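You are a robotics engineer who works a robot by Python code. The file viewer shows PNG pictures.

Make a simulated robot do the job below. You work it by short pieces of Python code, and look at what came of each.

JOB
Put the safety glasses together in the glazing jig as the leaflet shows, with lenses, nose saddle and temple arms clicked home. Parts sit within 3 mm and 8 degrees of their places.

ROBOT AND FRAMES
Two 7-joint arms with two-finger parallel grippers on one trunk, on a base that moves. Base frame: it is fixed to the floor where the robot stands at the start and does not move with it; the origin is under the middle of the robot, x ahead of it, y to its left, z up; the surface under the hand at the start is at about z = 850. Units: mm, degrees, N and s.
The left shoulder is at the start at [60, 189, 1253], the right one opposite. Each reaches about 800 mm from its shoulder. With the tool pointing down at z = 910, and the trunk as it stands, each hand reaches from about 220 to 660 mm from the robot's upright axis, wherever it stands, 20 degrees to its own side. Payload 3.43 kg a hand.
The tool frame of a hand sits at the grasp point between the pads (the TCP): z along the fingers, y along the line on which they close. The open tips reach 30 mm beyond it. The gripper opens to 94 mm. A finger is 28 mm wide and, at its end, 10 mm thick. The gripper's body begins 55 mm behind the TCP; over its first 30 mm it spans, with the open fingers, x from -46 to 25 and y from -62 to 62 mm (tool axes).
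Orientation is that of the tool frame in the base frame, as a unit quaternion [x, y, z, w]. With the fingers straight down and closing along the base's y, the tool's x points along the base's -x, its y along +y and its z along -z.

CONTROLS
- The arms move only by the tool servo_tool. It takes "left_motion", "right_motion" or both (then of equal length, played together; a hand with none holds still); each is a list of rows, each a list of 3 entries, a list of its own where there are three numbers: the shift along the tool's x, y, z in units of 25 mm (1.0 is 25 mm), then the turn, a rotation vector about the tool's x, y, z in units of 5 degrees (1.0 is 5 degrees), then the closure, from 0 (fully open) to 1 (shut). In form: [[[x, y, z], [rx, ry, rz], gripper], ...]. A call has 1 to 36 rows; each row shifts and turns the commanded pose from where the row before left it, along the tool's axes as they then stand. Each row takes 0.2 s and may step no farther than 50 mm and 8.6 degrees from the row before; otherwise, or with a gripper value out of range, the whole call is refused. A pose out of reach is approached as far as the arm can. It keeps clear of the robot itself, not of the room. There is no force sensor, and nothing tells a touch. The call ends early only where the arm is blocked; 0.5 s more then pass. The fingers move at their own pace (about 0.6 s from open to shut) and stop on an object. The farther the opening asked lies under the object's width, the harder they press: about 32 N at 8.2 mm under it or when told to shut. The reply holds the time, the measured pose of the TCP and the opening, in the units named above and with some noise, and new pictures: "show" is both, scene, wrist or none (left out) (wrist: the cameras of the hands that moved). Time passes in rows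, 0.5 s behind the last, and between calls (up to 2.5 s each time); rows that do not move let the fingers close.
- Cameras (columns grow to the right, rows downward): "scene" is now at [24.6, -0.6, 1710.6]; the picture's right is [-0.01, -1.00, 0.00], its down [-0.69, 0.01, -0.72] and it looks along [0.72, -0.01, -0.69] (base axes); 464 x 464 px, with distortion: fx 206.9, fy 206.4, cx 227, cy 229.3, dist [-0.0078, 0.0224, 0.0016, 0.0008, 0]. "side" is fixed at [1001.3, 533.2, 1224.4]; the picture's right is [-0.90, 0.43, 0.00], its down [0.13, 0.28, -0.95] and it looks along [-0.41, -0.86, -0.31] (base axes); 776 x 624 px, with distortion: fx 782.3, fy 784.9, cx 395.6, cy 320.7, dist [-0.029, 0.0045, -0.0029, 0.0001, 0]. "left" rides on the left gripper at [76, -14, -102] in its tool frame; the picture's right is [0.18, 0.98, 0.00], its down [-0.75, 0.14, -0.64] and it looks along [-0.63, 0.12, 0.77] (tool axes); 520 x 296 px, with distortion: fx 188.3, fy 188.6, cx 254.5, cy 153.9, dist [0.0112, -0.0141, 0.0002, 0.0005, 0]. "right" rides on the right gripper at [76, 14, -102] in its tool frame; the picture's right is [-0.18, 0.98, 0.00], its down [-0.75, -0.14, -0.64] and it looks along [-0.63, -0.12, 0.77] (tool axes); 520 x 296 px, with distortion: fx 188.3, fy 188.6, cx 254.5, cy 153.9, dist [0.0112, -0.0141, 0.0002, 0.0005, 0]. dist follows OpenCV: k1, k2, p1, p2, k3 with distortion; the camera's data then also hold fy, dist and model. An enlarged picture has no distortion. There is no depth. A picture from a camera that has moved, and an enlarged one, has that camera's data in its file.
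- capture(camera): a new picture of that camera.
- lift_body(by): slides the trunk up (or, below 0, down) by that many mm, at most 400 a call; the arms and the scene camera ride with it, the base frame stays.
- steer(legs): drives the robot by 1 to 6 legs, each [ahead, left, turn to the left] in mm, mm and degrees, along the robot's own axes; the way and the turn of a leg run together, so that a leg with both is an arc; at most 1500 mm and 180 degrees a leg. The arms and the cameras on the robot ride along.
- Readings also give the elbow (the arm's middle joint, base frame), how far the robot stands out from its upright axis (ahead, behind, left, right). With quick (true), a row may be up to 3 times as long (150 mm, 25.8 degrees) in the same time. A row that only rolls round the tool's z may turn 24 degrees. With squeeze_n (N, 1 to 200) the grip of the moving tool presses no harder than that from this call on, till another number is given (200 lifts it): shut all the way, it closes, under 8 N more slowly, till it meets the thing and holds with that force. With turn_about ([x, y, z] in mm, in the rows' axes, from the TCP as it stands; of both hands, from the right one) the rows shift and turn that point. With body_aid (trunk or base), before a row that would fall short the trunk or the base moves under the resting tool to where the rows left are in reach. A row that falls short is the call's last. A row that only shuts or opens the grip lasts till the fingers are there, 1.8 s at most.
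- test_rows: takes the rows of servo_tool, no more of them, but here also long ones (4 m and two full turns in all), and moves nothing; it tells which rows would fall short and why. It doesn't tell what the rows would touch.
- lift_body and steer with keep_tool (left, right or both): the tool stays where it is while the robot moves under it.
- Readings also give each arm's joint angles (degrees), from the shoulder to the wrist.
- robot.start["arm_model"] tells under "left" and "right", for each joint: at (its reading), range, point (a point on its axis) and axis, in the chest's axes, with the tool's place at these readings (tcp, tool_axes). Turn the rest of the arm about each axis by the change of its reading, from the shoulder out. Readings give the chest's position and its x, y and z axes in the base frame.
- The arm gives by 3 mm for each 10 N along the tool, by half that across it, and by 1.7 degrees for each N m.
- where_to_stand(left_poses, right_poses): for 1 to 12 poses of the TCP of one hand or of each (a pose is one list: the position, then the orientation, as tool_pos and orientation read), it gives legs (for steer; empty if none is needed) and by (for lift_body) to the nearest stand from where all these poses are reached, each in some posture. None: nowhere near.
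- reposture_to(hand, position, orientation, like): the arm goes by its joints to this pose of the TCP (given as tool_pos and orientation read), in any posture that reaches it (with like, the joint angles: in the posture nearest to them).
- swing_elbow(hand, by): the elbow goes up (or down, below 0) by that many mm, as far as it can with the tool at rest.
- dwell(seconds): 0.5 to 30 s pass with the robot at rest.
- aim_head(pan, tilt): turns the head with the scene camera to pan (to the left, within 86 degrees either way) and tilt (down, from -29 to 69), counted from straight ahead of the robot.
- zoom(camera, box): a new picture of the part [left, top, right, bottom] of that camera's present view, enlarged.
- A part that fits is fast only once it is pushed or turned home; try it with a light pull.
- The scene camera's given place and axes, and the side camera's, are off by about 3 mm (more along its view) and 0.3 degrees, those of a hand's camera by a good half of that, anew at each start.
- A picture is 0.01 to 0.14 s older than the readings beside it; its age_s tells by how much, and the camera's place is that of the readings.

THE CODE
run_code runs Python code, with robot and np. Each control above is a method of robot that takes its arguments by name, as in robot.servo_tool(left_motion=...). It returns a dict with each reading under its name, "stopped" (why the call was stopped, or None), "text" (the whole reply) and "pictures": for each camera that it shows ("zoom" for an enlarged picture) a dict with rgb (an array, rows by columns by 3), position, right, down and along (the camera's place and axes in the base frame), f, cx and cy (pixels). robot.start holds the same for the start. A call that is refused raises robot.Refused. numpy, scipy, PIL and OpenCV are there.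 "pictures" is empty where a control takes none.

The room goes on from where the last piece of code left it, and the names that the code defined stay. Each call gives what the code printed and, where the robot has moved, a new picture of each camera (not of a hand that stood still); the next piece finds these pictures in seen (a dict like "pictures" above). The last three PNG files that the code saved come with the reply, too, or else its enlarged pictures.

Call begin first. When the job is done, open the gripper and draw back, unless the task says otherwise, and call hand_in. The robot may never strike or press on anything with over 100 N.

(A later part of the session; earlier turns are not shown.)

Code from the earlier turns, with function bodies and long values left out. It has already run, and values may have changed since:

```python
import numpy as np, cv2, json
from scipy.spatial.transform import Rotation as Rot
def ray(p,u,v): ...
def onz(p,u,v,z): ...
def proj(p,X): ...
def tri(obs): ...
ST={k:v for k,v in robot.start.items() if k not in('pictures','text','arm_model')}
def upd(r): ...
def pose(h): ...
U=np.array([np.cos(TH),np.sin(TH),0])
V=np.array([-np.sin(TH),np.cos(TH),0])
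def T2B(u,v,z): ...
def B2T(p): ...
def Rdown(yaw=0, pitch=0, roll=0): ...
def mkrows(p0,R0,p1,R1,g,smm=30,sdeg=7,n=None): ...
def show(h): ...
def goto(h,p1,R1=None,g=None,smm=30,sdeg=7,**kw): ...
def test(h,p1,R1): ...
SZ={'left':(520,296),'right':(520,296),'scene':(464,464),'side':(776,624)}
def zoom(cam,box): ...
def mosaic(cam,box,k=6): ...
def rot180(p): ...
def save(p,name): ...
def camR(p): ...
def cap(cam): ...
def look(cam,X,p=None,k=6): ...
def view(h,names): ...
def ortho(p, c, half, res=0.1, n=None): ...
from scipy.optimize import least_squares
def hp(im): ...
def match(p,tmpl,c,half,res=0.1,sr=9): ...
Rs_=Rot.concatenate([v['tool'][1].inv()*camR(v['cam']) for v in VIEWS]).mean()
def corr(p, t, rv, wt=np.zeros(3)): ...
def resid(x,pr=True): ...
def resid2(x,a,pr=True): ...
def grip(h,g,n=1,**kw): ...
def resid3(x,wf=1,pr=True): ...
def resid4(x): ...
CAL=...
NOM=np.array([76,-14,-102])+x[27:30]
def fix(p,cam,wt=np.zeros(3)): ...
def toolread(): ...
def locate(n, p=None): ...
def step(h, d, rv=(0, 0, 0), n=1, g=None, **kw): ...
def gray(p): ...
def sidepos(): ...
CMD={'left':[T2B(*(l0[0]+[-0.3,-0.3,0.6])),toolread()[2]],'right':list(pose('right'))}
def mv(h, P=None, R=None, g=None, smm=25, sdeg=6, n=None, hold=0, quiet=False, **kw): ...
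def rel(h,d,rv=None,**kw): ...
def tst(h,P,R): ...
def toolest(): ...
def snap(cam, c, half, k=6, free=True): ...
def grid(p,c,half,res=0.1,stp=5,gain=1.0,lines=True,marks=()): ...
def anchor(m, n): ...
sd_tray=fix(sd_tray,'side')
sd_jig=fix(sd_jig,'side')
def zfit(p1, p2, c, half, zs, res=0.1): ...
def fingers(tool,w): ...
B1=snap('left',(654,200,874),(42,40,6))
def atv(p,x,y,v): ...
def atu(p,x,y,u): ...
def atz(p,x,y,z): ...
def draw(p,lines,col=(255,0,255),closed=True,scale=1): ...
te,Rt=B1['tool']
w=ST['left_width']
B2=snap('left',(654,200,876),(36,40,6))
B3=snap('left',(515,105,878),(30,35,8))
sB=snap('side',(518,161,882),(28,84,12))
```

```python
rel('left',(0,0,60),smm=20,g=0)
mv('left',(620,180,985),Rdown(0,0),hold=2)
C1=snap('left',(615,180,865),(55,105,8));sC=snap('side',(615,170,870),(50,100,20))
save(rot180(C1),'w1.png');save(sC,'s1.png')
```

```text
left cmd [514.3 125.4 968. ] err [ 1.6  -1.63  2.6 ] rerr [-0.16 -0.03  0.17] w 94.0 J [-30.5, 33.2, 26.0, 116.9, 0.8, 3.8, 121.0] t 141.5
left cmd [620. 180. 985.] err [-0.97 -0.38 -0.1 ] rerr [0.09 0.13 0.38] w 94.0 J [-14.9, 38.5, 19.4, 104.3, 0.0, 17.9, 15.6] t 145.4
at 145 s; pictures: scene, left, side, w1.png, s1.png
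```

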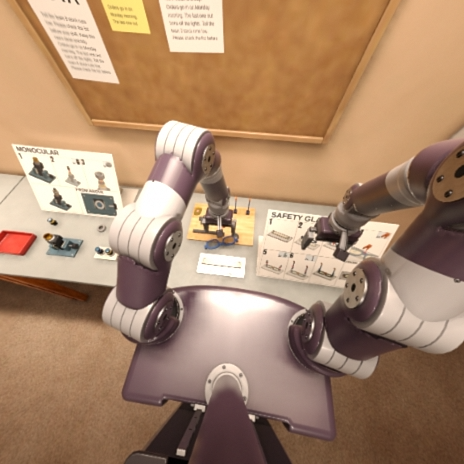

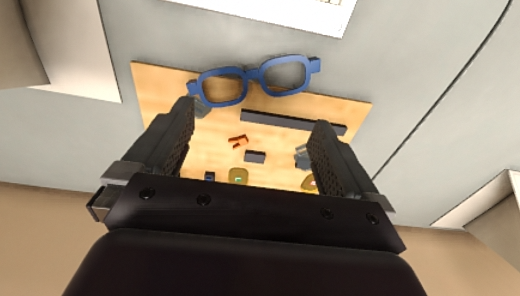

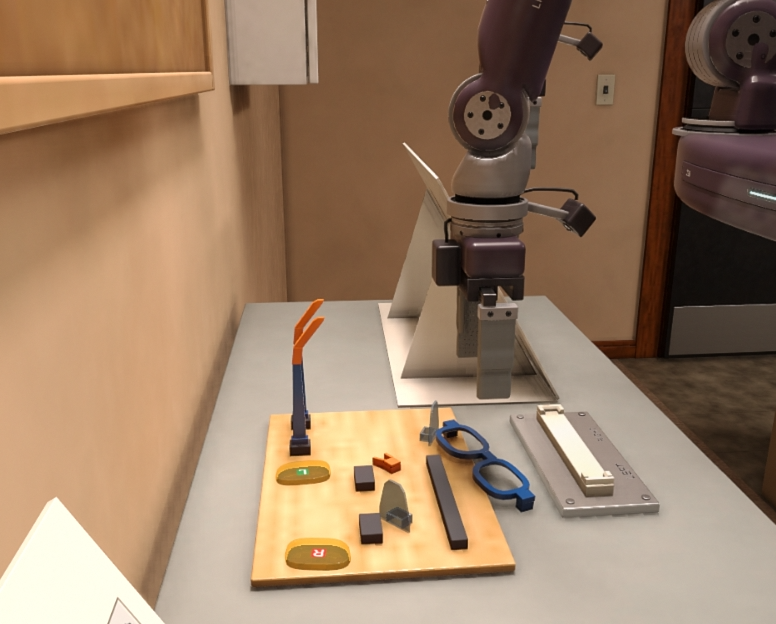

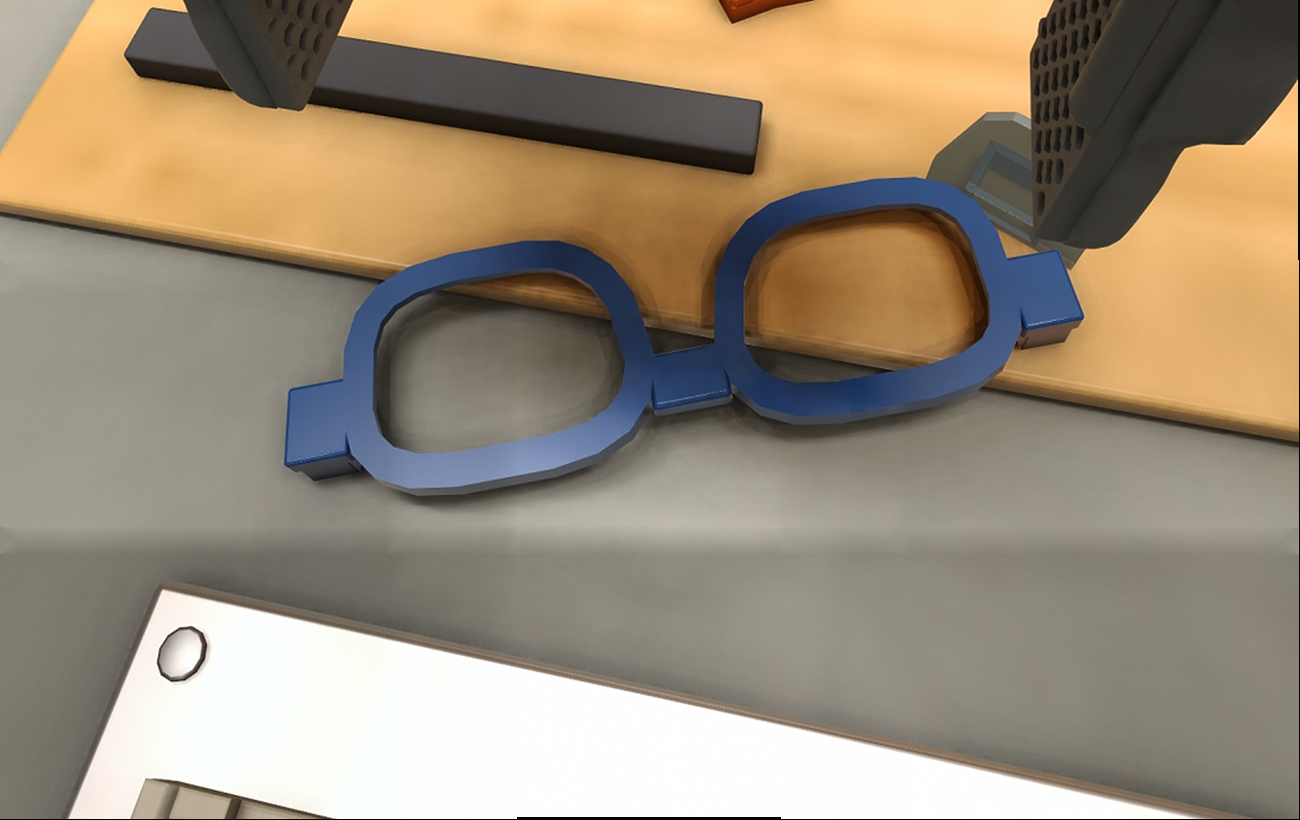

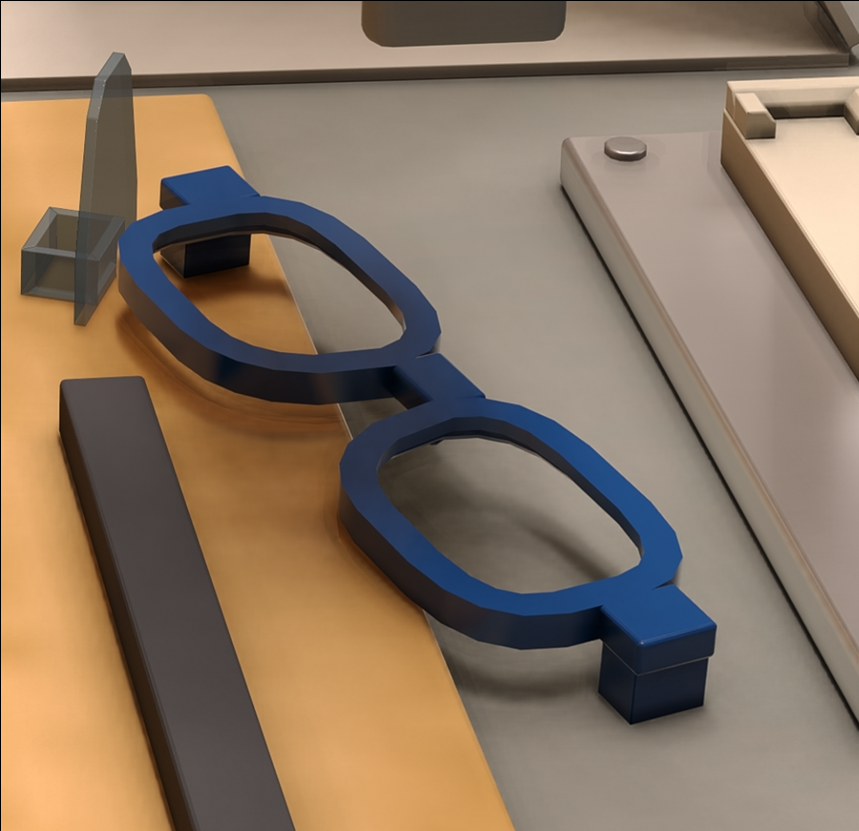

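```python
C1r=rot180(C1)
Q={}
for k,(a,b) in {'Lf':((289,390),(641,647)),'Ln':((285,463),(716,626)),'Rf':((1058,251),(163,181)),'Rn':((1083,316),(227,166)),'br_n1':((655,408),(485,397)),'br_n2':((731,393),(440,354))}.items():
    X,e=tri([(C1r,*a),(sC,*b)]);Q[k]=B2T(X);print(k,Q[k],e)
print('Llug bottom',atz(sC,632,723,850.5),atz(sC,705,704,850.5))
p=seen['scene']
for uv in [(118,247),(118,260),(93,246),(103,228),(138,190),(122,219),(122,160),(170,190),(150,288)]: print(uv,atz(p,*uv,852))
AM=robot.start['arm_model']
def fk(h,q):
    m=AM[h];R=Rot.identity();t=np.zeros(3);pts=[]
    for i in range(7):
        pt=np.array(m['point'][i]);pts.append(R.apply(pt)+t)
        Ri=Rot.from_rotvec(np.array(m['axis'][i])/np.linalg.norm(m['axis'][i])*np.radians(q[i]-m['at'][i]))
        t=R.apply(pt-Ri.apply(pt))+t;R=R*Ri
    pts.append(R.apply(m['tcp'])+t);Rt=R*Rot.from_matrix(np.array(m['tool_axes']).T)
    C=Rot.from_matrix(np.array(ST['chest axes']).T)
    return C.apply(np.array(pts))+ST['chest position'],C*Rt
def ik(h,P,R,q0,w=0.01):
    rg=np.array(AM[h]['range']);q0=np.clip(q0,rg[:,0]+3.1,rg[:,1]-3.1)
    def f(q):
        p,Rt=fk(h,q);return np.concatenate([p[-1]-T2B(*P),np.degrees((Rt*R.inv()).as_rotvec())*5,w*(q-q0)])
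    s=least_squares(f,q0,bounds=(rg[:,0]+3,rg[:,1]-3));return s.x,np.linalg.norm(f(s.x)[:6])
for h in('left','right'):
    p,R=fk(h,ST[h+'_joint angles']);print(h,p[-1]-pose(h)[0],np.degrees((R*pose(h)[1].inv()).as_rotvec()),[B2T(a) for a in p[3:]])
def Rax(z,x):
    z=T2B(*z);z/=np.linalg.norm(z);x=T2B(*x);x=x-z*(x@z);x/=np.linalg.norm(x);return Rot.from_matrix(np.stack([x,np.cross(z,x),z],1))
for xdir in[(1,0,0),(0,0,1),(-1,0,0)]:
  for j5 in(-60,60):
    q,e=ik('right',(580,330,985),Rax((0,1,0),xdir),np.array([-35,50,10,110,j5,-80,0.]));print(xdir,q,round(e,2),[B2T(a) for a in fk('right',q)[0][[3,5]]])
```

```text
Lf [590.87 249.51 864.12] [0.72, 0.72]
Ln [578.59 244.99 864.34] [0.86, 0.86]
Rf [641.41 108.58 875.8 ] [0.49, 0.49]
Rn [629.4  104.31 876.12] [0.39, 0.39]
br_n1 [599.64 180.19 869.36] [0.68, 0.68]
br_n2 [604.44 166.94 870.55] [0.8, 0.8]
Llug bottom [590.55 248.4  850.5 ] [578.42 244.17 850.5 ]
(118, 247) [534.49 634.01 852.  ]
(118, 260) [475.15 609.48 852.  ]
(93, 246) [524.69 747.16 852.  ]
(103, 228) [619.85 743.26 852.  ]
(138, 190) [866.11 660.16 852.  ]
(122, 219) [680.04 673.82 852.  ]
(122, 160) [1073.1   831.58  852.  ]
(170, 190) [888.2  492.01 852.  ]
(150, 288) [376.93 433.55 852.  ]
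left [-1.88  1.18  0.73] [-0.05 -0.02 -0.01] [array([ 505.52,  210.16, 1437.57]), array([ 562.96,  194.65, 1365.7 ]), array([ 617.13,  179.91, 1190.63]), array([ 617.1 ,  179.96, 1120.63]), array([616.86, 180.08, 985.63])]
right [-0.69  0.22  1.4 ] [ 0.03 -0.   -0.06] [array([ 356.68, -119.88, 1562.91]), array([ 428.11, -133.64, 1504.64]), array([ 517.01, -150.79, 1344.5 ]), array([ 517.01, -150.75, 1274.5 ]), array([ 516.99, -150.67, 1139.5 ])]
(1, 0, 0) [-35.61  79.63  12.48  78.59 -55.08 -84.62 -82.4 ] 0.0 [array([ 516.41,   79.87, 1246.33]), array([580.02, 125.  , 985.01])]
(1, 0, 0) [-35.61  79.98  11.73  79.09 -55.08 -84.67 -82.48] 0.0 [array([ 516.78,   80.13, 1246.46]), array([580.02, 125.  , 985.01])]
(0, 0, 1) [ -35.61   70.16   33.84   62.6   -55.47  -82.28 -169.  ] 0.01 [array([ 501.28,   69.18, 1240.07]), array([580.  , 125.  , 985.01])]
(0, 0, 1) [-41.55  44.51  92.     5.   123.57  52.    31.32] 74.89 [array([ 407.47,   27.58, 1232.34]), array([ 554.41,  156.49, 1042.21])]
(-1, 0, 0) [-35.61  83.7    3.95  84.   -55.01 -85.16  96.82] 0.0 [array([ 519.91,   82.36, 1247.55]), array([579.99, 125.  , 984.99])]
(-1, 0, 0) [-35.61  83.85   3.63  84.19 -55.01 -85.17  96.8 ] 0.01 [array([ 520.02,   82.44, 1247.59]), array([579.99, 125.  , 984.99])]
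at 145 s; pictures: none, as the robot has not moved
```

```python
def rf(h='left'):
    show(h)
Rg=Rdown(109.8,-4.5)
mv('left',(582,254,950),Rg,g=1-21/94,squeeze_n=200)
up=B2T(Rg.apply([0,0,-1]))
Pg=np.array([582.3,253.8,884.8])
mv('left',Pg+up*16,Rg,smm=15,hold=2)
B4=snap('left',(590,235,865),(32,38,6));sB=snap('side',(590,235,875),(35,35,20))
te,Rt=B4['tool']
save(grid(B4,(590,235,865.7),(32,38),0.1,marks=fingers((te+Rt.apply([0,0,7]),Rt),ST['left_width'])),'w1.png');save(sB,'s1.png');print(B2T(te))
```

```text
left cmd [582. 254. 950.] err [-2.21 -0.29 -0.6 ] rerr [0.27 0.1  0.5 ] w 21.0 J [-1.2, 34.0, 33.1, 107.0, 43.7, 5.8, 68.3] t 149.8
left cmd [581.87 254.98 900.75] err [-0.44  1.79 -0.05] rerr [0.17 0.15 0.5 ] w 21.0 J [-0.8, 35.6, 48.0, 91.4, 49.7, 5.2, 61.8] t 151.1
[581.3  255.45 900.65]
at 151 s; pictures: scene, left, side, w1.png, s1.png
```

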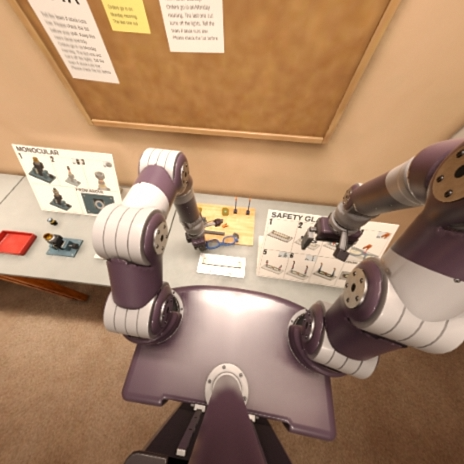

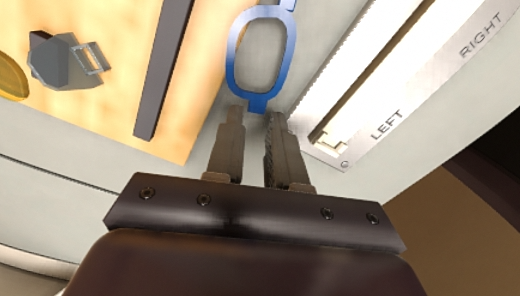

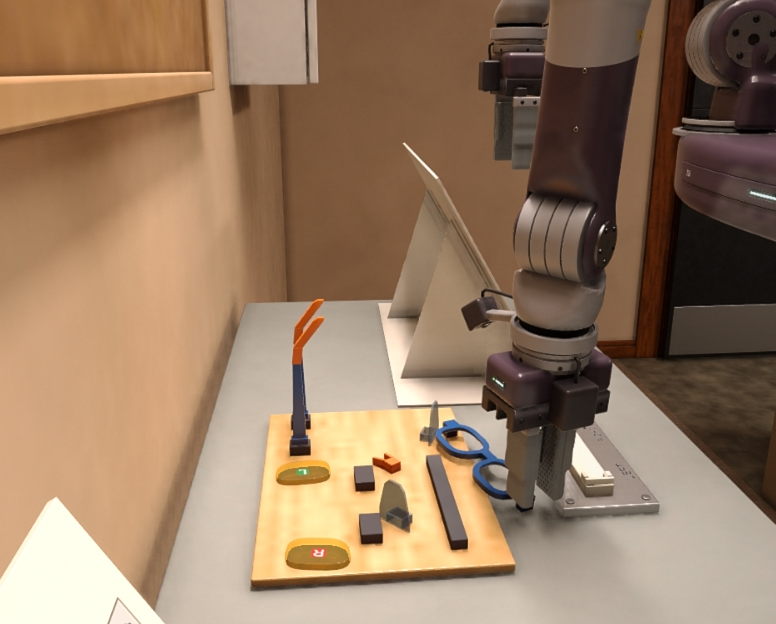

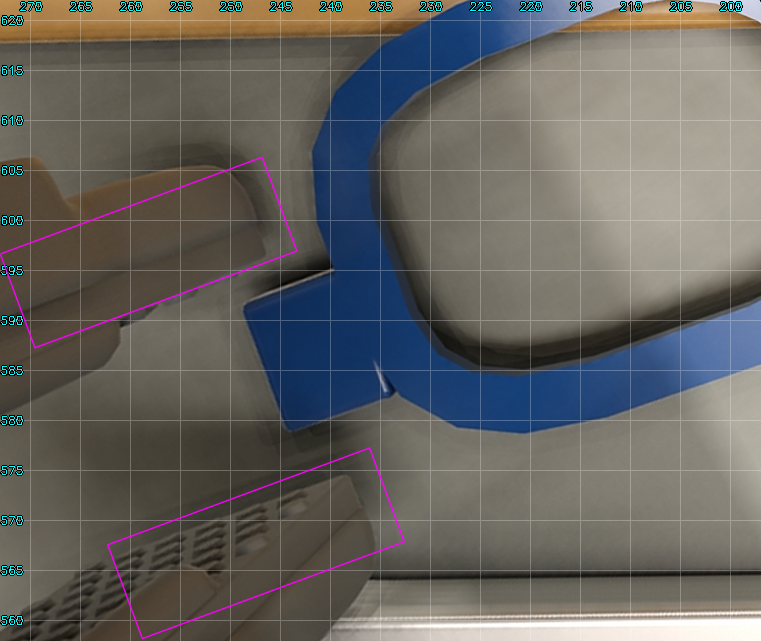

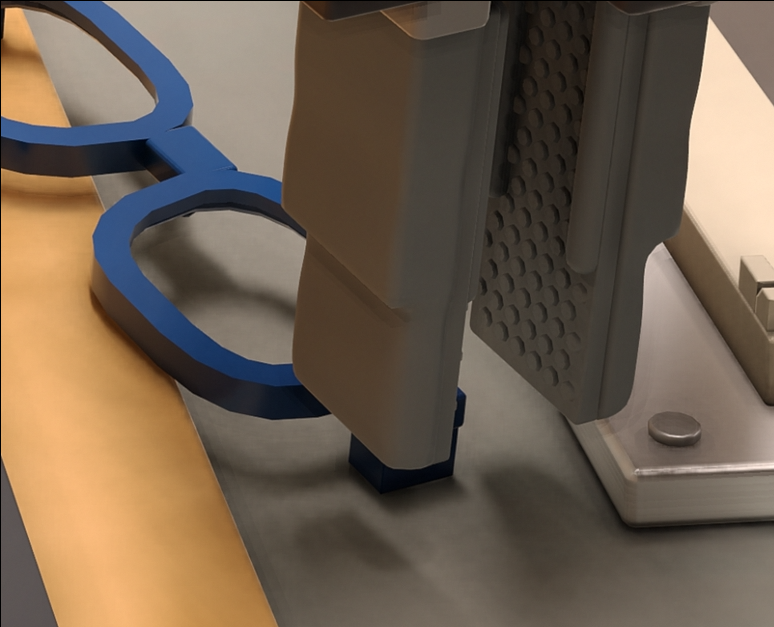

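```python
bq=np.array([-0.338,0.938,-0.078]);aq=np.array([0.941,0.339,0])
mv('left',Pg+up*8-1.4*bq+0.5*aq,Rg,n=2)
mv('left',Pg-1.4*bq+0.5*aq,Rg,n=2,hold=1)
r=grip('left',1.0,1,squeeze_n=20);upd(robot.dwell(seconds=1.0));show('left')
FB=[425,405,554,509]
z1=zoom('side',FB)
rel('left',(0,0,6),n=3)
z2=zoom('side',FB);upd(robot.dwell(seconds=6));z3=zoom('side',FB);show('left')
save(np.hstack([z1['rgb'][:,:520],z2['rgb'][:,:520],z3['rgb'][:,:520]]),'s1.png')
B4=snap('left',(590,235,871),(32,38,6));te,Rt=B4['tool']
save(grid(B4,(590,235,871.7),(32,38),0.1,marks=fingers((te,Rt),ST['left_width'])),'w1.png')
```

```text
left cmd [583.03 253.25 892.88] err [-1.4   0.39 -0.08] rerr [0.32 0.2  0.5 ] w 21.0 J [-1.3, 36.7, 48.7, 89.7, 50.2, 5.2, 61.7] t 151.8
left cmd [583.24 252.66 884.91] err [-1.01 -1.24  1.79] rerr [0.32 0.2  0.5 ] w 21.0 J [-1.6, 37.4, 50.0, 87.8, 50.8, 5.1, 61.4] t 152.5
left T [583.73 253.14 886.3 ] z [0.021, -0.078, -0.997] y [-0.939, -0.343, 0.007] w 12.9 t 154.5 J [-1.2, 37.3, 50.5, 87.2, 50.8, 5.7, 61.0]
left cmd [583.24 252.66 890.91] err [ 0.39  0.77 -0.21] rerr [-0.25  0.33  0.24] w 12.9 J [-1.1, 36.6, 49.5, 88.7, 50.4, 5.7, 61.4] t 155.4
left T [583.41 253.45 890.6 ] z [0.021, -0.078, -0.997] y [-0.939, -0.343, 0.007] w 12.9 t 161.4 J [-1.1, 36.7, 49.5, 88.7, 50.4, 5.7, 61.3]
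at 161 s; pictures: scene, left, side, s1.png, w1.png
```

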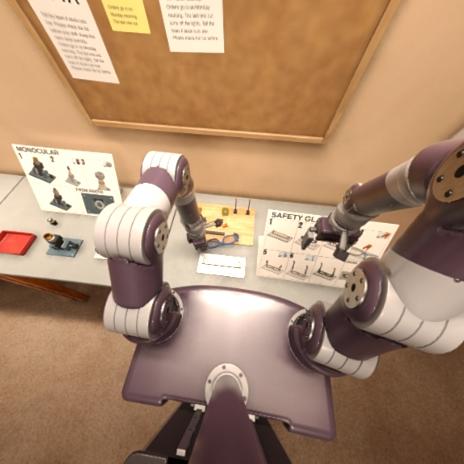

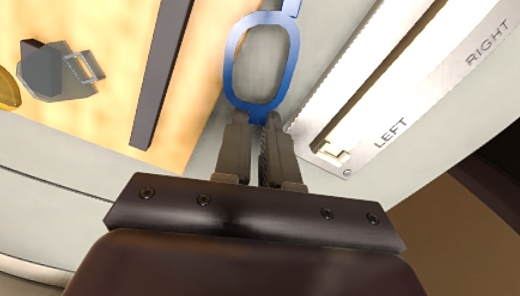

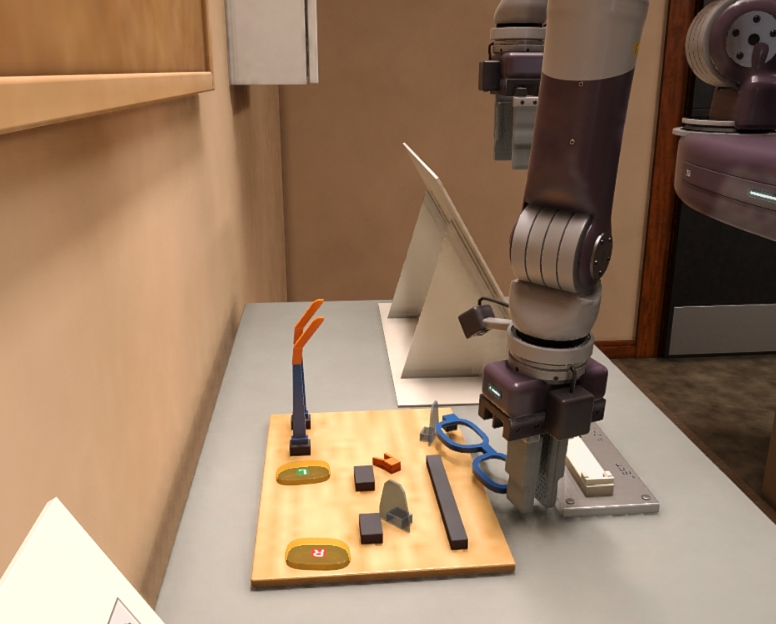

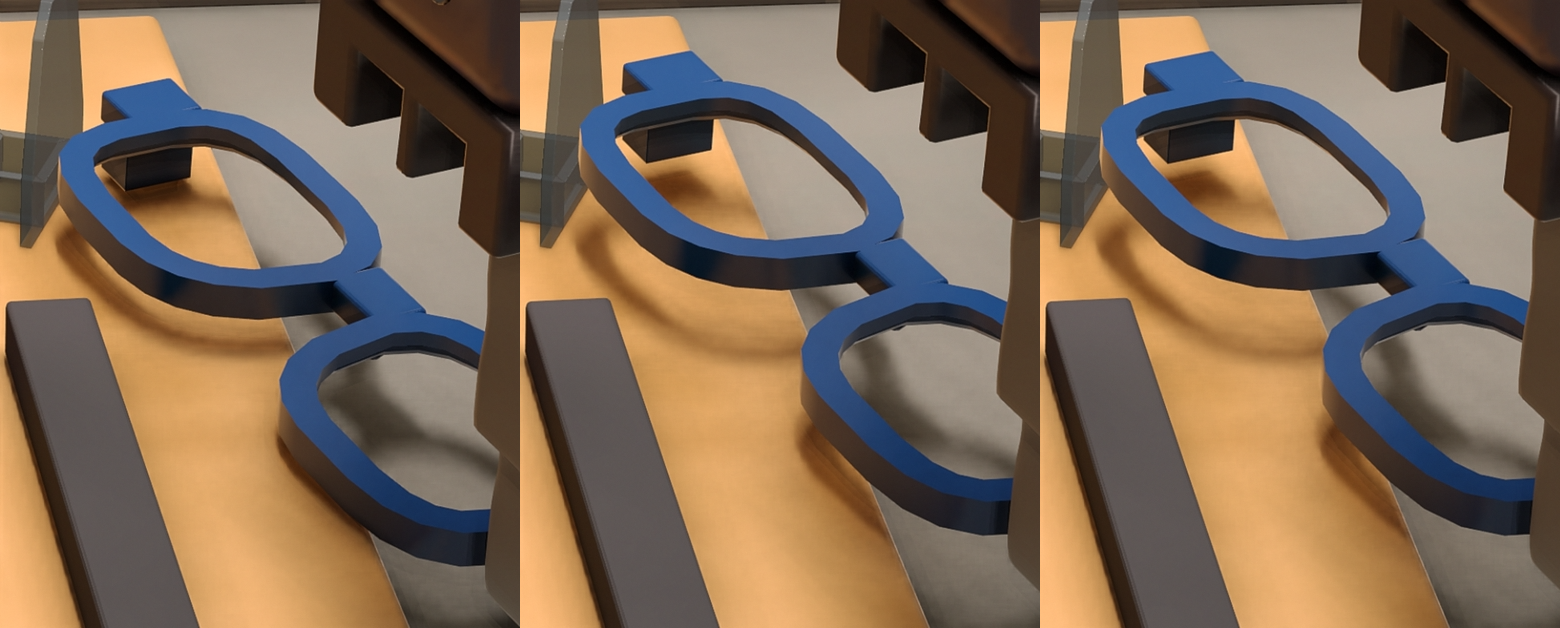

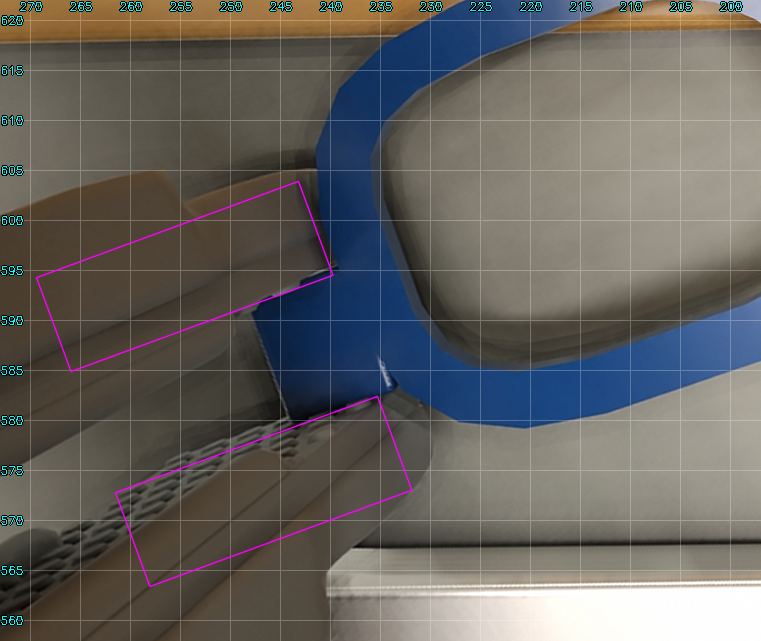

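```python
rel('left',(-3,0,15),n=3)
rel('left',(0,0,35),n=4)
mv('left',(580,330,940),Rdown(90,0),smm=12,sdeg=3)
mv('left',(580,500,940),smm=14)
print(ST['left_width'])
q1,e=ik('right',(580,270,1000),Rax((0,1,0),(-1,0,0)),np.array([-35,70,10,90,-55,-80,90.]));print(q1,e)
q0=np.array(ST['right_joint angles'])
for t in np.linspace(0,1,9):
    p,R=fk('right',q0+(q1-q0)*t);print(round(t,2),'wrist',B2T(p[5]),'tip',B2T(p[-1]+R.apply([0,0,30])),'cam',B2T(p[-1]+R.apply([86,14,-102])),'elbow',B2T(p[3]))
```

```text
left cmd [580.24 252.66 905.91] err [-0.64 -1.04  0.19] rerr [-0.19  0.18  0.25] w 12.9 J [-1.2, 34.3, 48.0, 92.5, 49.9, 5.8, 62.0] t 162.3
left cmd [580.24 252.66 940.91] err [-1.23 -0.3  -0.41] rerr [-0.25  0.33  0.24] w 12.9 J [-1.1, 33.1, 37.8, 103.3, 45.7, 6.2, 66.1] t 163.6
left cmd [580. 330. 940.] err [-1.97  0.25  2.2 ] rerr [-0.25  0.04  0.19] w 12.9 J [10.1, 51.3, 5.2, 121.4, 5.8, 2.0, 74.5] t 165.4
left cmd [580. 500. 940.] err [-4.55  0.64 -0.1 ] rerr [-0.19  0.13  0.19] w 12.9 J [36.1, 56.3, 1.9, 107.8, 0.3, 13.9, 54.2] t 169.1
12.9
[-27.68  75.58  12.65  89.42 -62.67 -88.96  92.07] 0.00043961667413709737
0.0 wrist [ 517.48 -149.35 1345.57] tip [ 517.45 -149.48 1110.57] cam [ 431.46 -135.5  1242.58] elbow [ 357.14 -118.19 1563.94]
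0.12 wrist [ 552.56 -131.23 1317.25] tip [ 598.39 -144.47 1087.15] cam [ 488.55 -122.55 1198.82] elbow [ 403.33 -114.96 1544.92]
0.25 wrist [ 582.1  -107.48 1283.  ] tip [ 673.2  -109.64 1066.39] cam [ 542.89  -93.9  1154.64] elbow [ 445.77 -104.04 1519.16]
0.38 wrist [ 604.48  -79.33 1243.5 ] tip [ 730.27  -47.73 1047.53] cam [ 586.46  -48.71 1113.36] elbow [ 482.54  -86.42 1487.32]
0.5 wrist [ 618.43  -48.34 1199.57] tip [ 759.91   33.22 1030.58] cam [ 610.87    9.1  1077.74] elbow [ 512.01  -63.49 1450.19]
0.62 wrist [ 623.09  -16.37 1152.17] tip [ 756.61  121.21 1016.28] cam [ 610.56   70.62 1049.82] elbow [ 532.95  -36.98 1408.72]
0.75 wrist [ 618.06   14.55 1102.35] tip [ 720.63  202.66 1005.81] cam [ 585.62  124.08 1030.58] elbow [ 544.58   -8.83 1363.92]
0.88 wrist [ 603.49   42.34 1051.23] tip [ 658.12  265.14 1000.26] cam [ 542.83  158.58 1019.47] elbow [ 546.65   18.9  1316.91]
1.0 wrist [580.    65.   999.98] tip [ 580.  300. 1000.] cam [ 494.  168. 1014.] elbow [ 539.39   44.17 1268.84]
at 169 s; pictures: scene, left, side
```

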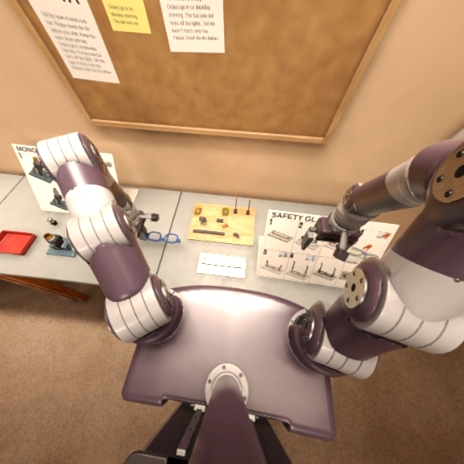

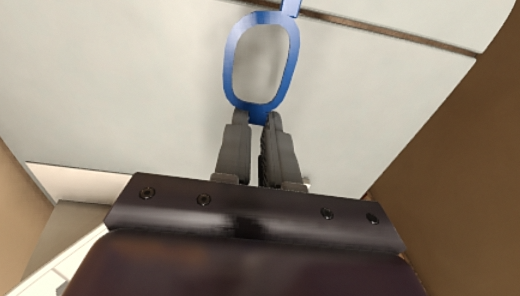

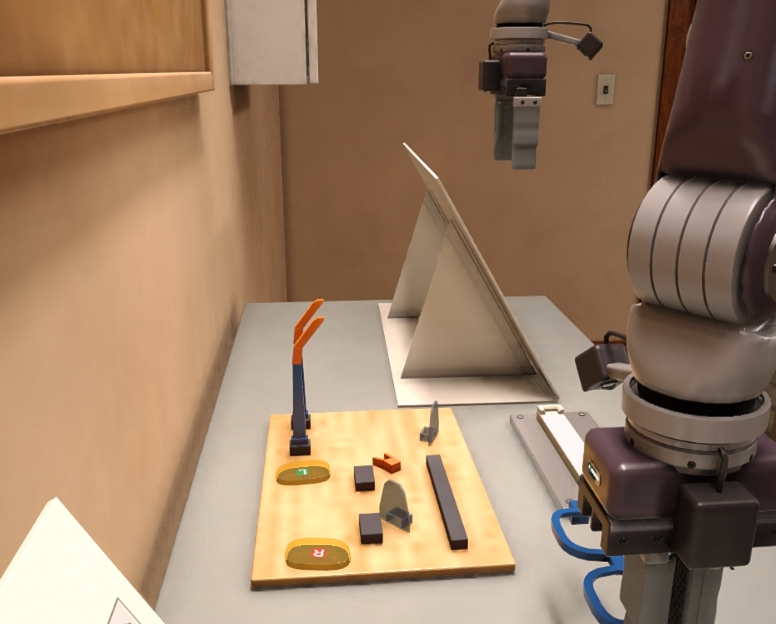

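```python
tst('right',(545,160,1130),Rdown(0,0))
mv('right',(545,160,1130),Rdown(0,0))
RH=Rax((0,1,0),(-1,0,0))
q1,e=ik('right',(560,310,1080),RH,np.array([-35,60,10,100,-55,-80,90.]));print(q1,e)
q0=np.array(ST['right_joint angles'])
for t in np.linspace(0,1,9):
    p,R=fk('right',q0+(q1-q0)*t);print(round(t,2),'wrist',B2T(p[5]),'tip',B2T(p[-1]+R.apply([0,0,30])),'cam',B2T(p[-1]+R.apply([86,14,-102])),'elbow',B2T(p[3]))
print([B2T(a) for a in fk('left',ST['left_joint angles'])[0]])
```

```text
every row is in reach
right cmd [ 545.  160. 1130.] err [-0.73  0.07  0.9 ] rerr [-0.02  0.11  0.13] w 94.1 J [-43.0, 30.3, -3.3, 113.1, 0.1, 39.9, 42.6] t 172.9
[-34.71  61.78  11.73 101.26 -55.73 -87.14  94.3 ] 0.00018427529416678915
0.0 wrist [ 543.71  161.15 1336.71] tip [ 543.48  160.98 1101.71] cam [ 457.62  175.1  1233.79] elbow [ 396.62   25.86 1522.26]
0.12 wrist [ 553.48  160.51 1305.23] tip [ 596.61  183.23 1075.34] cam [ 488.07  187.3  1190.32] elbow [ 414.85   37.62 1505.34]
0.25 wrist [ 561.29  157.87 1273.09] tip [ 637.04  212.02 1057.33] cam [ 512.92  200.86 1154.72] elbow [ 432.32   47.69 1486.62]
0.38 wrist [ 566.99  153.29 1240.54] tip [ 661.33  245.58 1046.09] cam [ 528.81  215.21 1126.92] elbow [ 448.85   56.06 1466.27]
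0.5 wrist [ 570.46  146.86 1207.8 ] tip [ 667.86  280.34 1040.71] cam [ 533.85  228.31 1106.67] elbow [ 464.25   62.68 1444.44]
0.62 wrist [ 571.57  138.69 1175.13] tip [ 657.16  311.65 1041.03] cam [ 528.02  237.09 1093.76] elbow [ 478.33   67.56 1421.33]
0.75 wrist [ 570.24  128.89 1142.77] tip [ 632.09  334.61 1047.49] cam [ 513.37  238.24 1087.93] elbow [ 490.95   70.71 1397.13]
0.88 wrist [ 566.4   117.61 1110.98] tip [ 597.58  345.01 1060.56] cam [ 493.73  229.03 1088.51] elbow [ 501.95   72.18 1372.03]
1.0 wrist [ 560.    105.   1079.98] tip [ 560.  340. 1080.] cam [ 474.  208. 1094.] elbow [ 511.19   72.01 1346.25]
[array([ 264.14,  278.81, 1159.11]), array([ 264.11,  278.91, 1259.11]), array([ 371.33,  355.99, 1347.25]), array([ 495.79,  445.38, 1401.28]), array([ 539.87,  477.04, 1325.39]), array([ 575.48,  502.26, 1146.79]), array([ 575.57,  502.17, 1076.79]), array([575.62, 501.87, 941.79])]
at 173 s; pictures: scene, right, side
```

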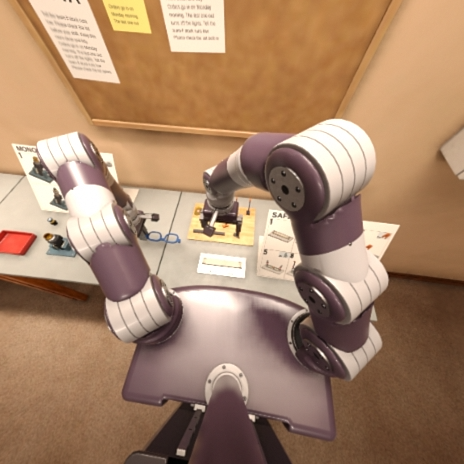

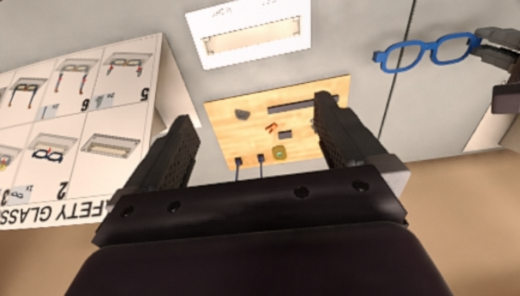

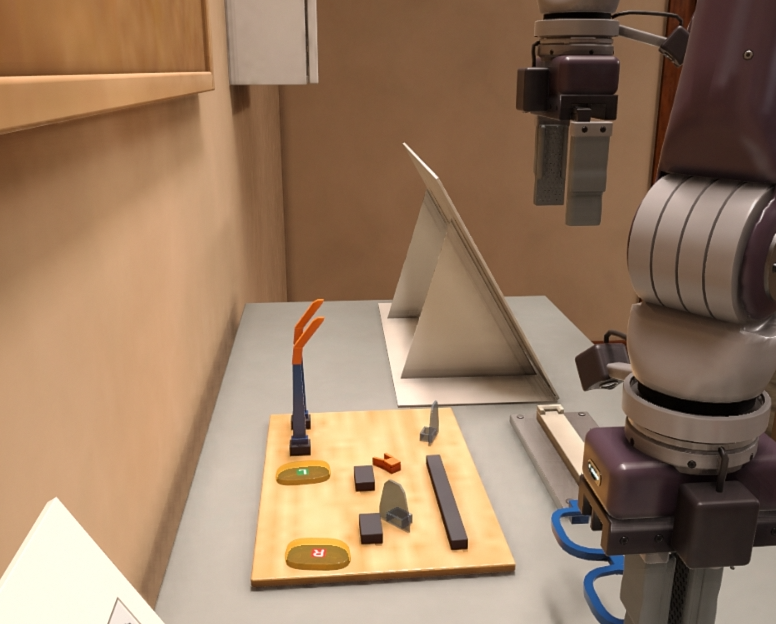

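```python
grip('right',1-36/94,1)
def repo(h,P,R,q):
    r=upd(robot.reposture_to(hand=h,position=[float(a) for a in T2B(*P)],orientation=[float(a) for a in R.as_quat()],like=[float(a) for a in q]))
    if r['stopped']:print('STOPPED',r['text'])
    CMD[h]=[T2B(*P),R];p,Rm=pose(h);print(h,'err',B2T(p)-P,B2T(np.degrees((Rm*R.inv()).as_rotvec())),ST[h+'_joint angles'],ST['chest position'])
repo('right',(560,305,1080),RH,q1)
show('left')
```

```text
right err [-0.94 -0.43 -1.1 ] [ 0.01 -0.08 -0.14] [-34.2, 58.9, 15.2, 100.5, -56.2, -87.2, 94.2] [222.9, 13.8, 1253.4]
left T [575.2  500.76 939.9 ] z [-0.002, -0.003, -1.0] y [-1.0, -0.003, 0.002] w 12.9 t 176.4 J [36.0, 62.6, -12.2, 116.0, 0.2, 13.7, 54.3]
at 176 s; pictures: scene, right, side
```

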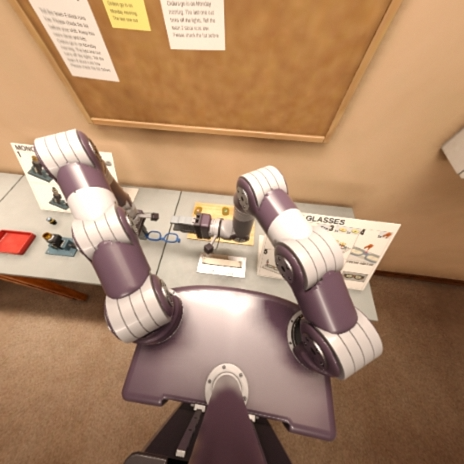

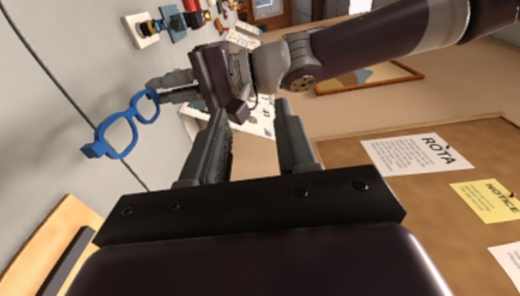

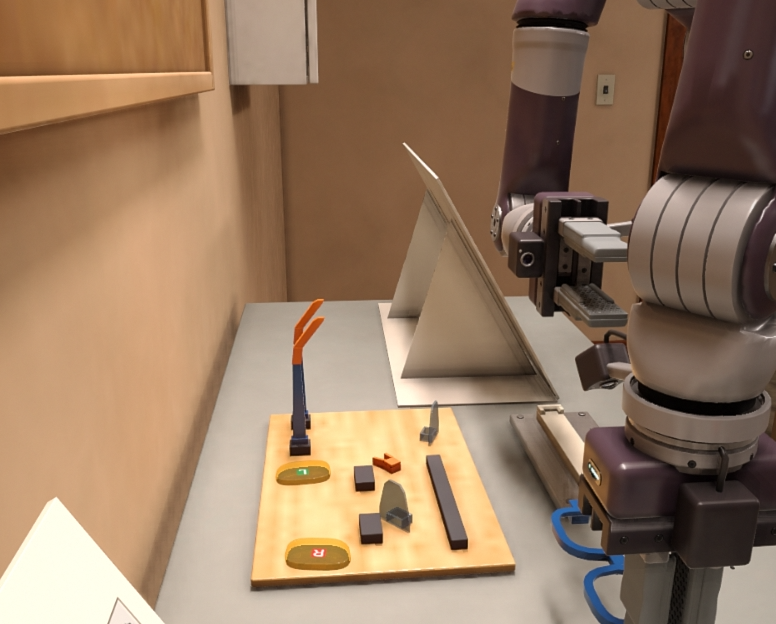

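```python
RSN={'left':Rs_}
Mr=np.stack([[-0.1838,0.983,0],[-0.7532,-0.1409,-0.6425],[-0.6315,-0.1181,0.7663]],1);u_,s_,vt_=np.linalg.svd(Mr);RSN['right']=Rot.from_matrix(u_@vt_)
NOMS={'left':NOM,'right':NOM*np.array([1,-1,1])}
def readtool(h):
    p=cap(h);Rt=camR(p)*RSN[h].inv();tc=p['position']-Rt.apply(NOMS[h]);return p,tc,Rt,(tc+pose(h)[0])/2
def sync(h,a=0.5):
    p,tc,Rt,tm=readtool(h);P,R=CMD[h]
    d=tm-P;rv=(Rt*R.inv()).as_rotvec();print('sync',h,B2T(d),B2T(np.degrees(rv)))
    CMD[h]=[P+a*d,Rot.from_rotvec(a*rv)*R]
def snap(cam,c,half,k=6,free=True):
    half=np.broadcast_to(half,3)
    if cam in('left','right'):
        p,tc,Rt,te=readtool(cam)
        if free: te=te*0.6+CMD[cam][0]*0.4
        e=te-tc
    else: p=cap(cam);e=np.zeros(3)
    pts=[T2B(*(np.array(c)+half*np.array([a,b,d]))) for a in(-1,1) for b in(-1,1) for d in(-1,1)]
    uv=proj(fix(p,cam,e),pts);W,H=SZ[cam]
    lo=np.maximum(uv.min(0),0);hi=np.minimum(uv.max(0),[W-1,H-1]);mid=(lo+hi)/2;sz=np.maximum(hi-lo,[W/k,H/k])
    lo=np.clip(mid-sz/2,0,[W-1,H-1]-sz)
    m=fix(mosaic(cam,[*lo,*(lo+sz)],k),cam,e)
    if cam in('left','right'): m['tool']=(te,Rt)
    return m
sync('left',0.9);sync('right',0.6)
mv('left',(575,520,1018.5),Rdown(90,0),smm=12);sync('left')
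mv('right',(575,315,990),RH,smm=20,hold=1);sync('right')
D1=snap('right',(575,365,990),(30,35,25));H1=snap('scene',(575,400,995),(50,130,20));sD=snap('side',(575,365,990),(35,35,25))
save(D1,'w1.png');save(H1,'h1.png');save(sD,'s1.png')
```

```text
sync left [-4.71  1.14  0.48] [-0.1   0.06  0.17]
sync right [-1.04 -0.   -0.66] [ 0.02 -0.01  0.02]
left cmd [ 575.   520.  1018.5] err [0.6  1.27 1.6 ] rerr [-0.19  0.13  0.19] w 12.9 J [38.2, 53.2, -14.6, 117.3, 0.1, 24.1, 52.2] t 178.3
sync left [0.99 1.74 2.07] [-0.18  0.02  0.26]
right cmd [575. 315. 990.] err [ 0.72 -1.28 -2.2 ] rerr [0.15 0.11 0.02] w 36.2 J [-33.9, 78.3, 13.8, 81.7, -56.6, -86.8, 95.1] t 179.8
sync right [ 1.33 -0.97 -1.87] [ 0.24 -0.    0.15]
at 180 s; pictures: scene, right, left, side, w1.png, h1.png, s1.png
```

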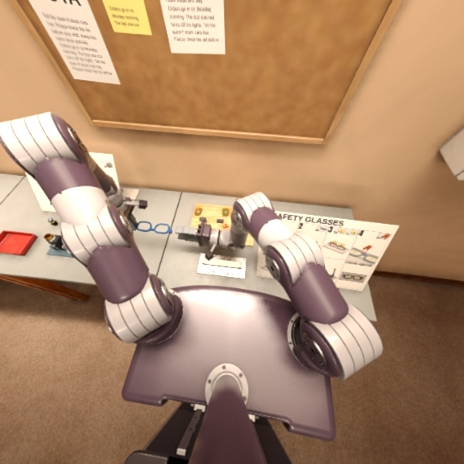

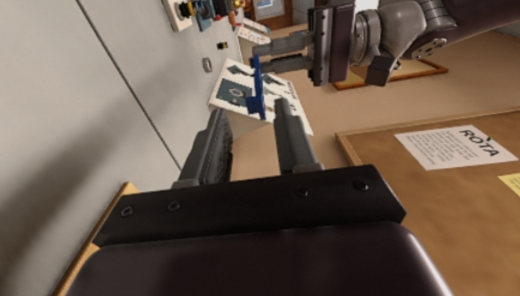

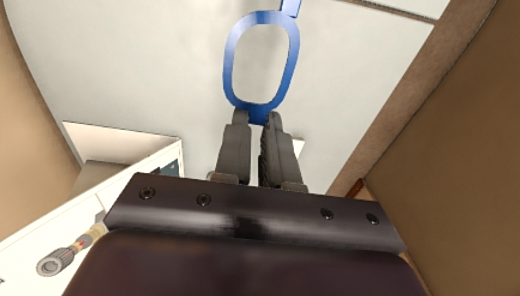

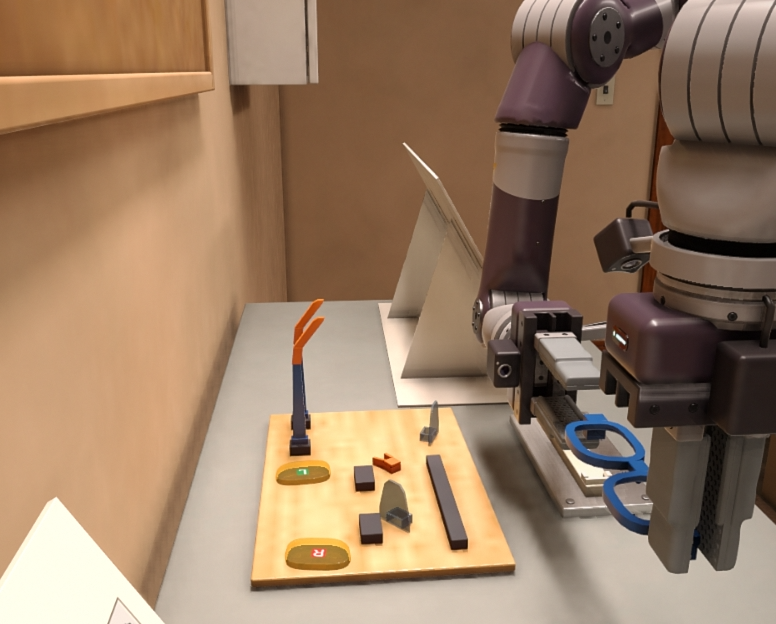

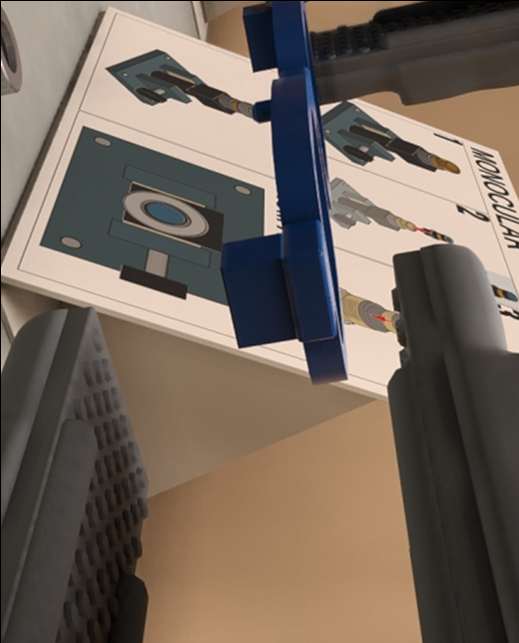

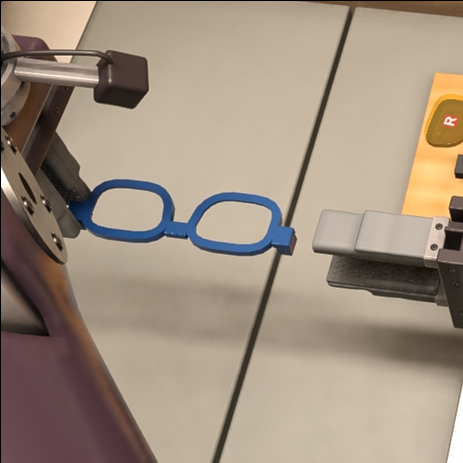

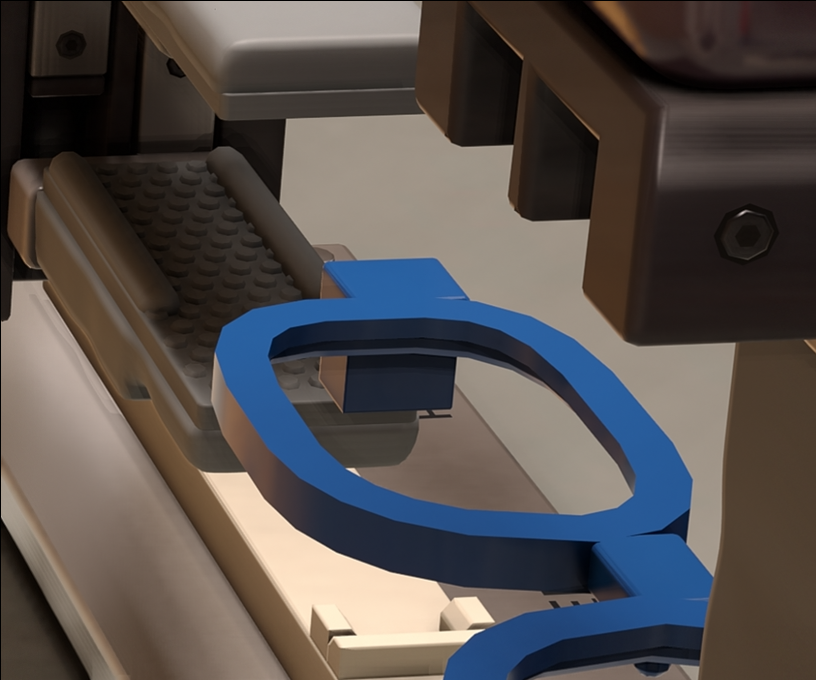

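```python
te,Rt=D1['tool'];w=ST['right_width'];print(B2T(te),B2T(Rt.apply([0,1,0])))
for a,s,uv in[(13.8,-1,(93,309)),(-13.8,-1,(147,497)),(13.8,1,(394,256))]:
    X=te+Rt.apply([a,s*(w/2+0.6),30]);print(B2T(X),proj(D1,X),uv,'side',proj(sD,X))
X=te+Rt.apply([-13.8,(w/2+0.6),30]);print(proj(sD,X))
for a,b in[((323,255),(438,258)),((337,337),(324,262))]:
    X,e=tri([(D1,*a),(sD,*b)]);print(B2T(X),e)
print(B2T(CMD['left'][0]),B2T(CMD['right'][0]))
```

```text
[576.07 314.22 988.5 ] [-0. -0.  1.]
[562.19 344.26 969.93] [[113.87 322.69]] (93, 309) side [[412.99 396.07]]
[589.79 344.34 969.93] [[166.78 496.41]] (147, 497) side [[194.1  405.18]]
[ 562.18  344.11 1007.33] [[406.54 271.82]] (394, 256) side [[436.74 114.93]]
[[213.52 123.05]]
[566.99 362.72 996.95] [0.62, 0.62]
[580.75 363.74 997.16] [0.99, 0.99]
[ 575.5   520.87 1019.53] [575.67 314.51 989.06]
at 180 s; pictures: none, as the robot has not moved
```

```python
ob=[(13.8,-1,(93,309)),(-13.8,-1,(147,497)),(13.8,1,(394,256))]
def f(t): return np.concatenate([(proj(corr(D1,t,np.zeros(3)),te+Rt.apply([a,s*(w/2+0.6),30]))[0]-uv)/2.5 for a,s,uv in ob]+[t/2.5])
s=least_squares(f,np.zeros(3));print(s.x,s.fun)
CAL['right']=(s.x.copy(),np.zeros(3));D1c=corr(D1,s.x,np.zeros(3))
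for a,b in[((323,255),(438,258)),((337,337),(324,262))]:
    X,e=tri([(D1c,*a),(sD,*b)]);print(B2T(X),e)
print('lug bottom',atv(sD,345,411,373),atv(sD,452,408,373), 'peg side',atv(sD,652,672,438))
```

```text
[2.03 0.21 5.2 ] [-0.66  0.92  0.61 -1.99  0.21  0.84  0.81  0.08  2.08]
[568.94 364.93 998.29] [0.41, 0.41]
[582.26 365.24 998.35] [0.02, 0.02]
lug bottom [581.14 373.   982.93] [568.36 373.   982.76] peg side [570.14 438.   984.93]
at 180 s; pictures: none, as the robot has not moved
```

```python
rel('right',(0,18,1.7),n=3)
rel('right',(0,15,0),n=3,g=1-26/94,hold=2)
D2=snap('right',(575,365,990),(22,22,22));sD=snap('side',(575,365,990),(30,30,22))
save(np.hstack([cv2.resize(D2['rgb'],None,fx=628/D2['rgb'].shape[0],fy=628/D2['rgb'].shape[0])[:620],sD['rgb'][:620]]),'w1.png');print(B2T(D2['tool'][0]),D2['rgb'].shape)
```

```text
right cmd [575.67 332.51 990.76] err [ 1.64  0.56 -0.16] rerr [-0.06  0.1  -0.05] w 36.2 J [-36.1, 78.6, 12.8, 80.1, -54.5, -85.3, 96.7] t 180.9
right cmd [575.67 347.51 990.76] err [ 1.01  0.79 -0.26] rerr [-0.13  0.08 -0.06] w 26.0 J [-38.0, 79.7, 11.8, 78.0, -52.8, -83.7, 98.3] t 181.9
[576.6  348.34 991.21] (562, 519, 3)
at 182 s; pictures: scene, right, side, w1.png
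```

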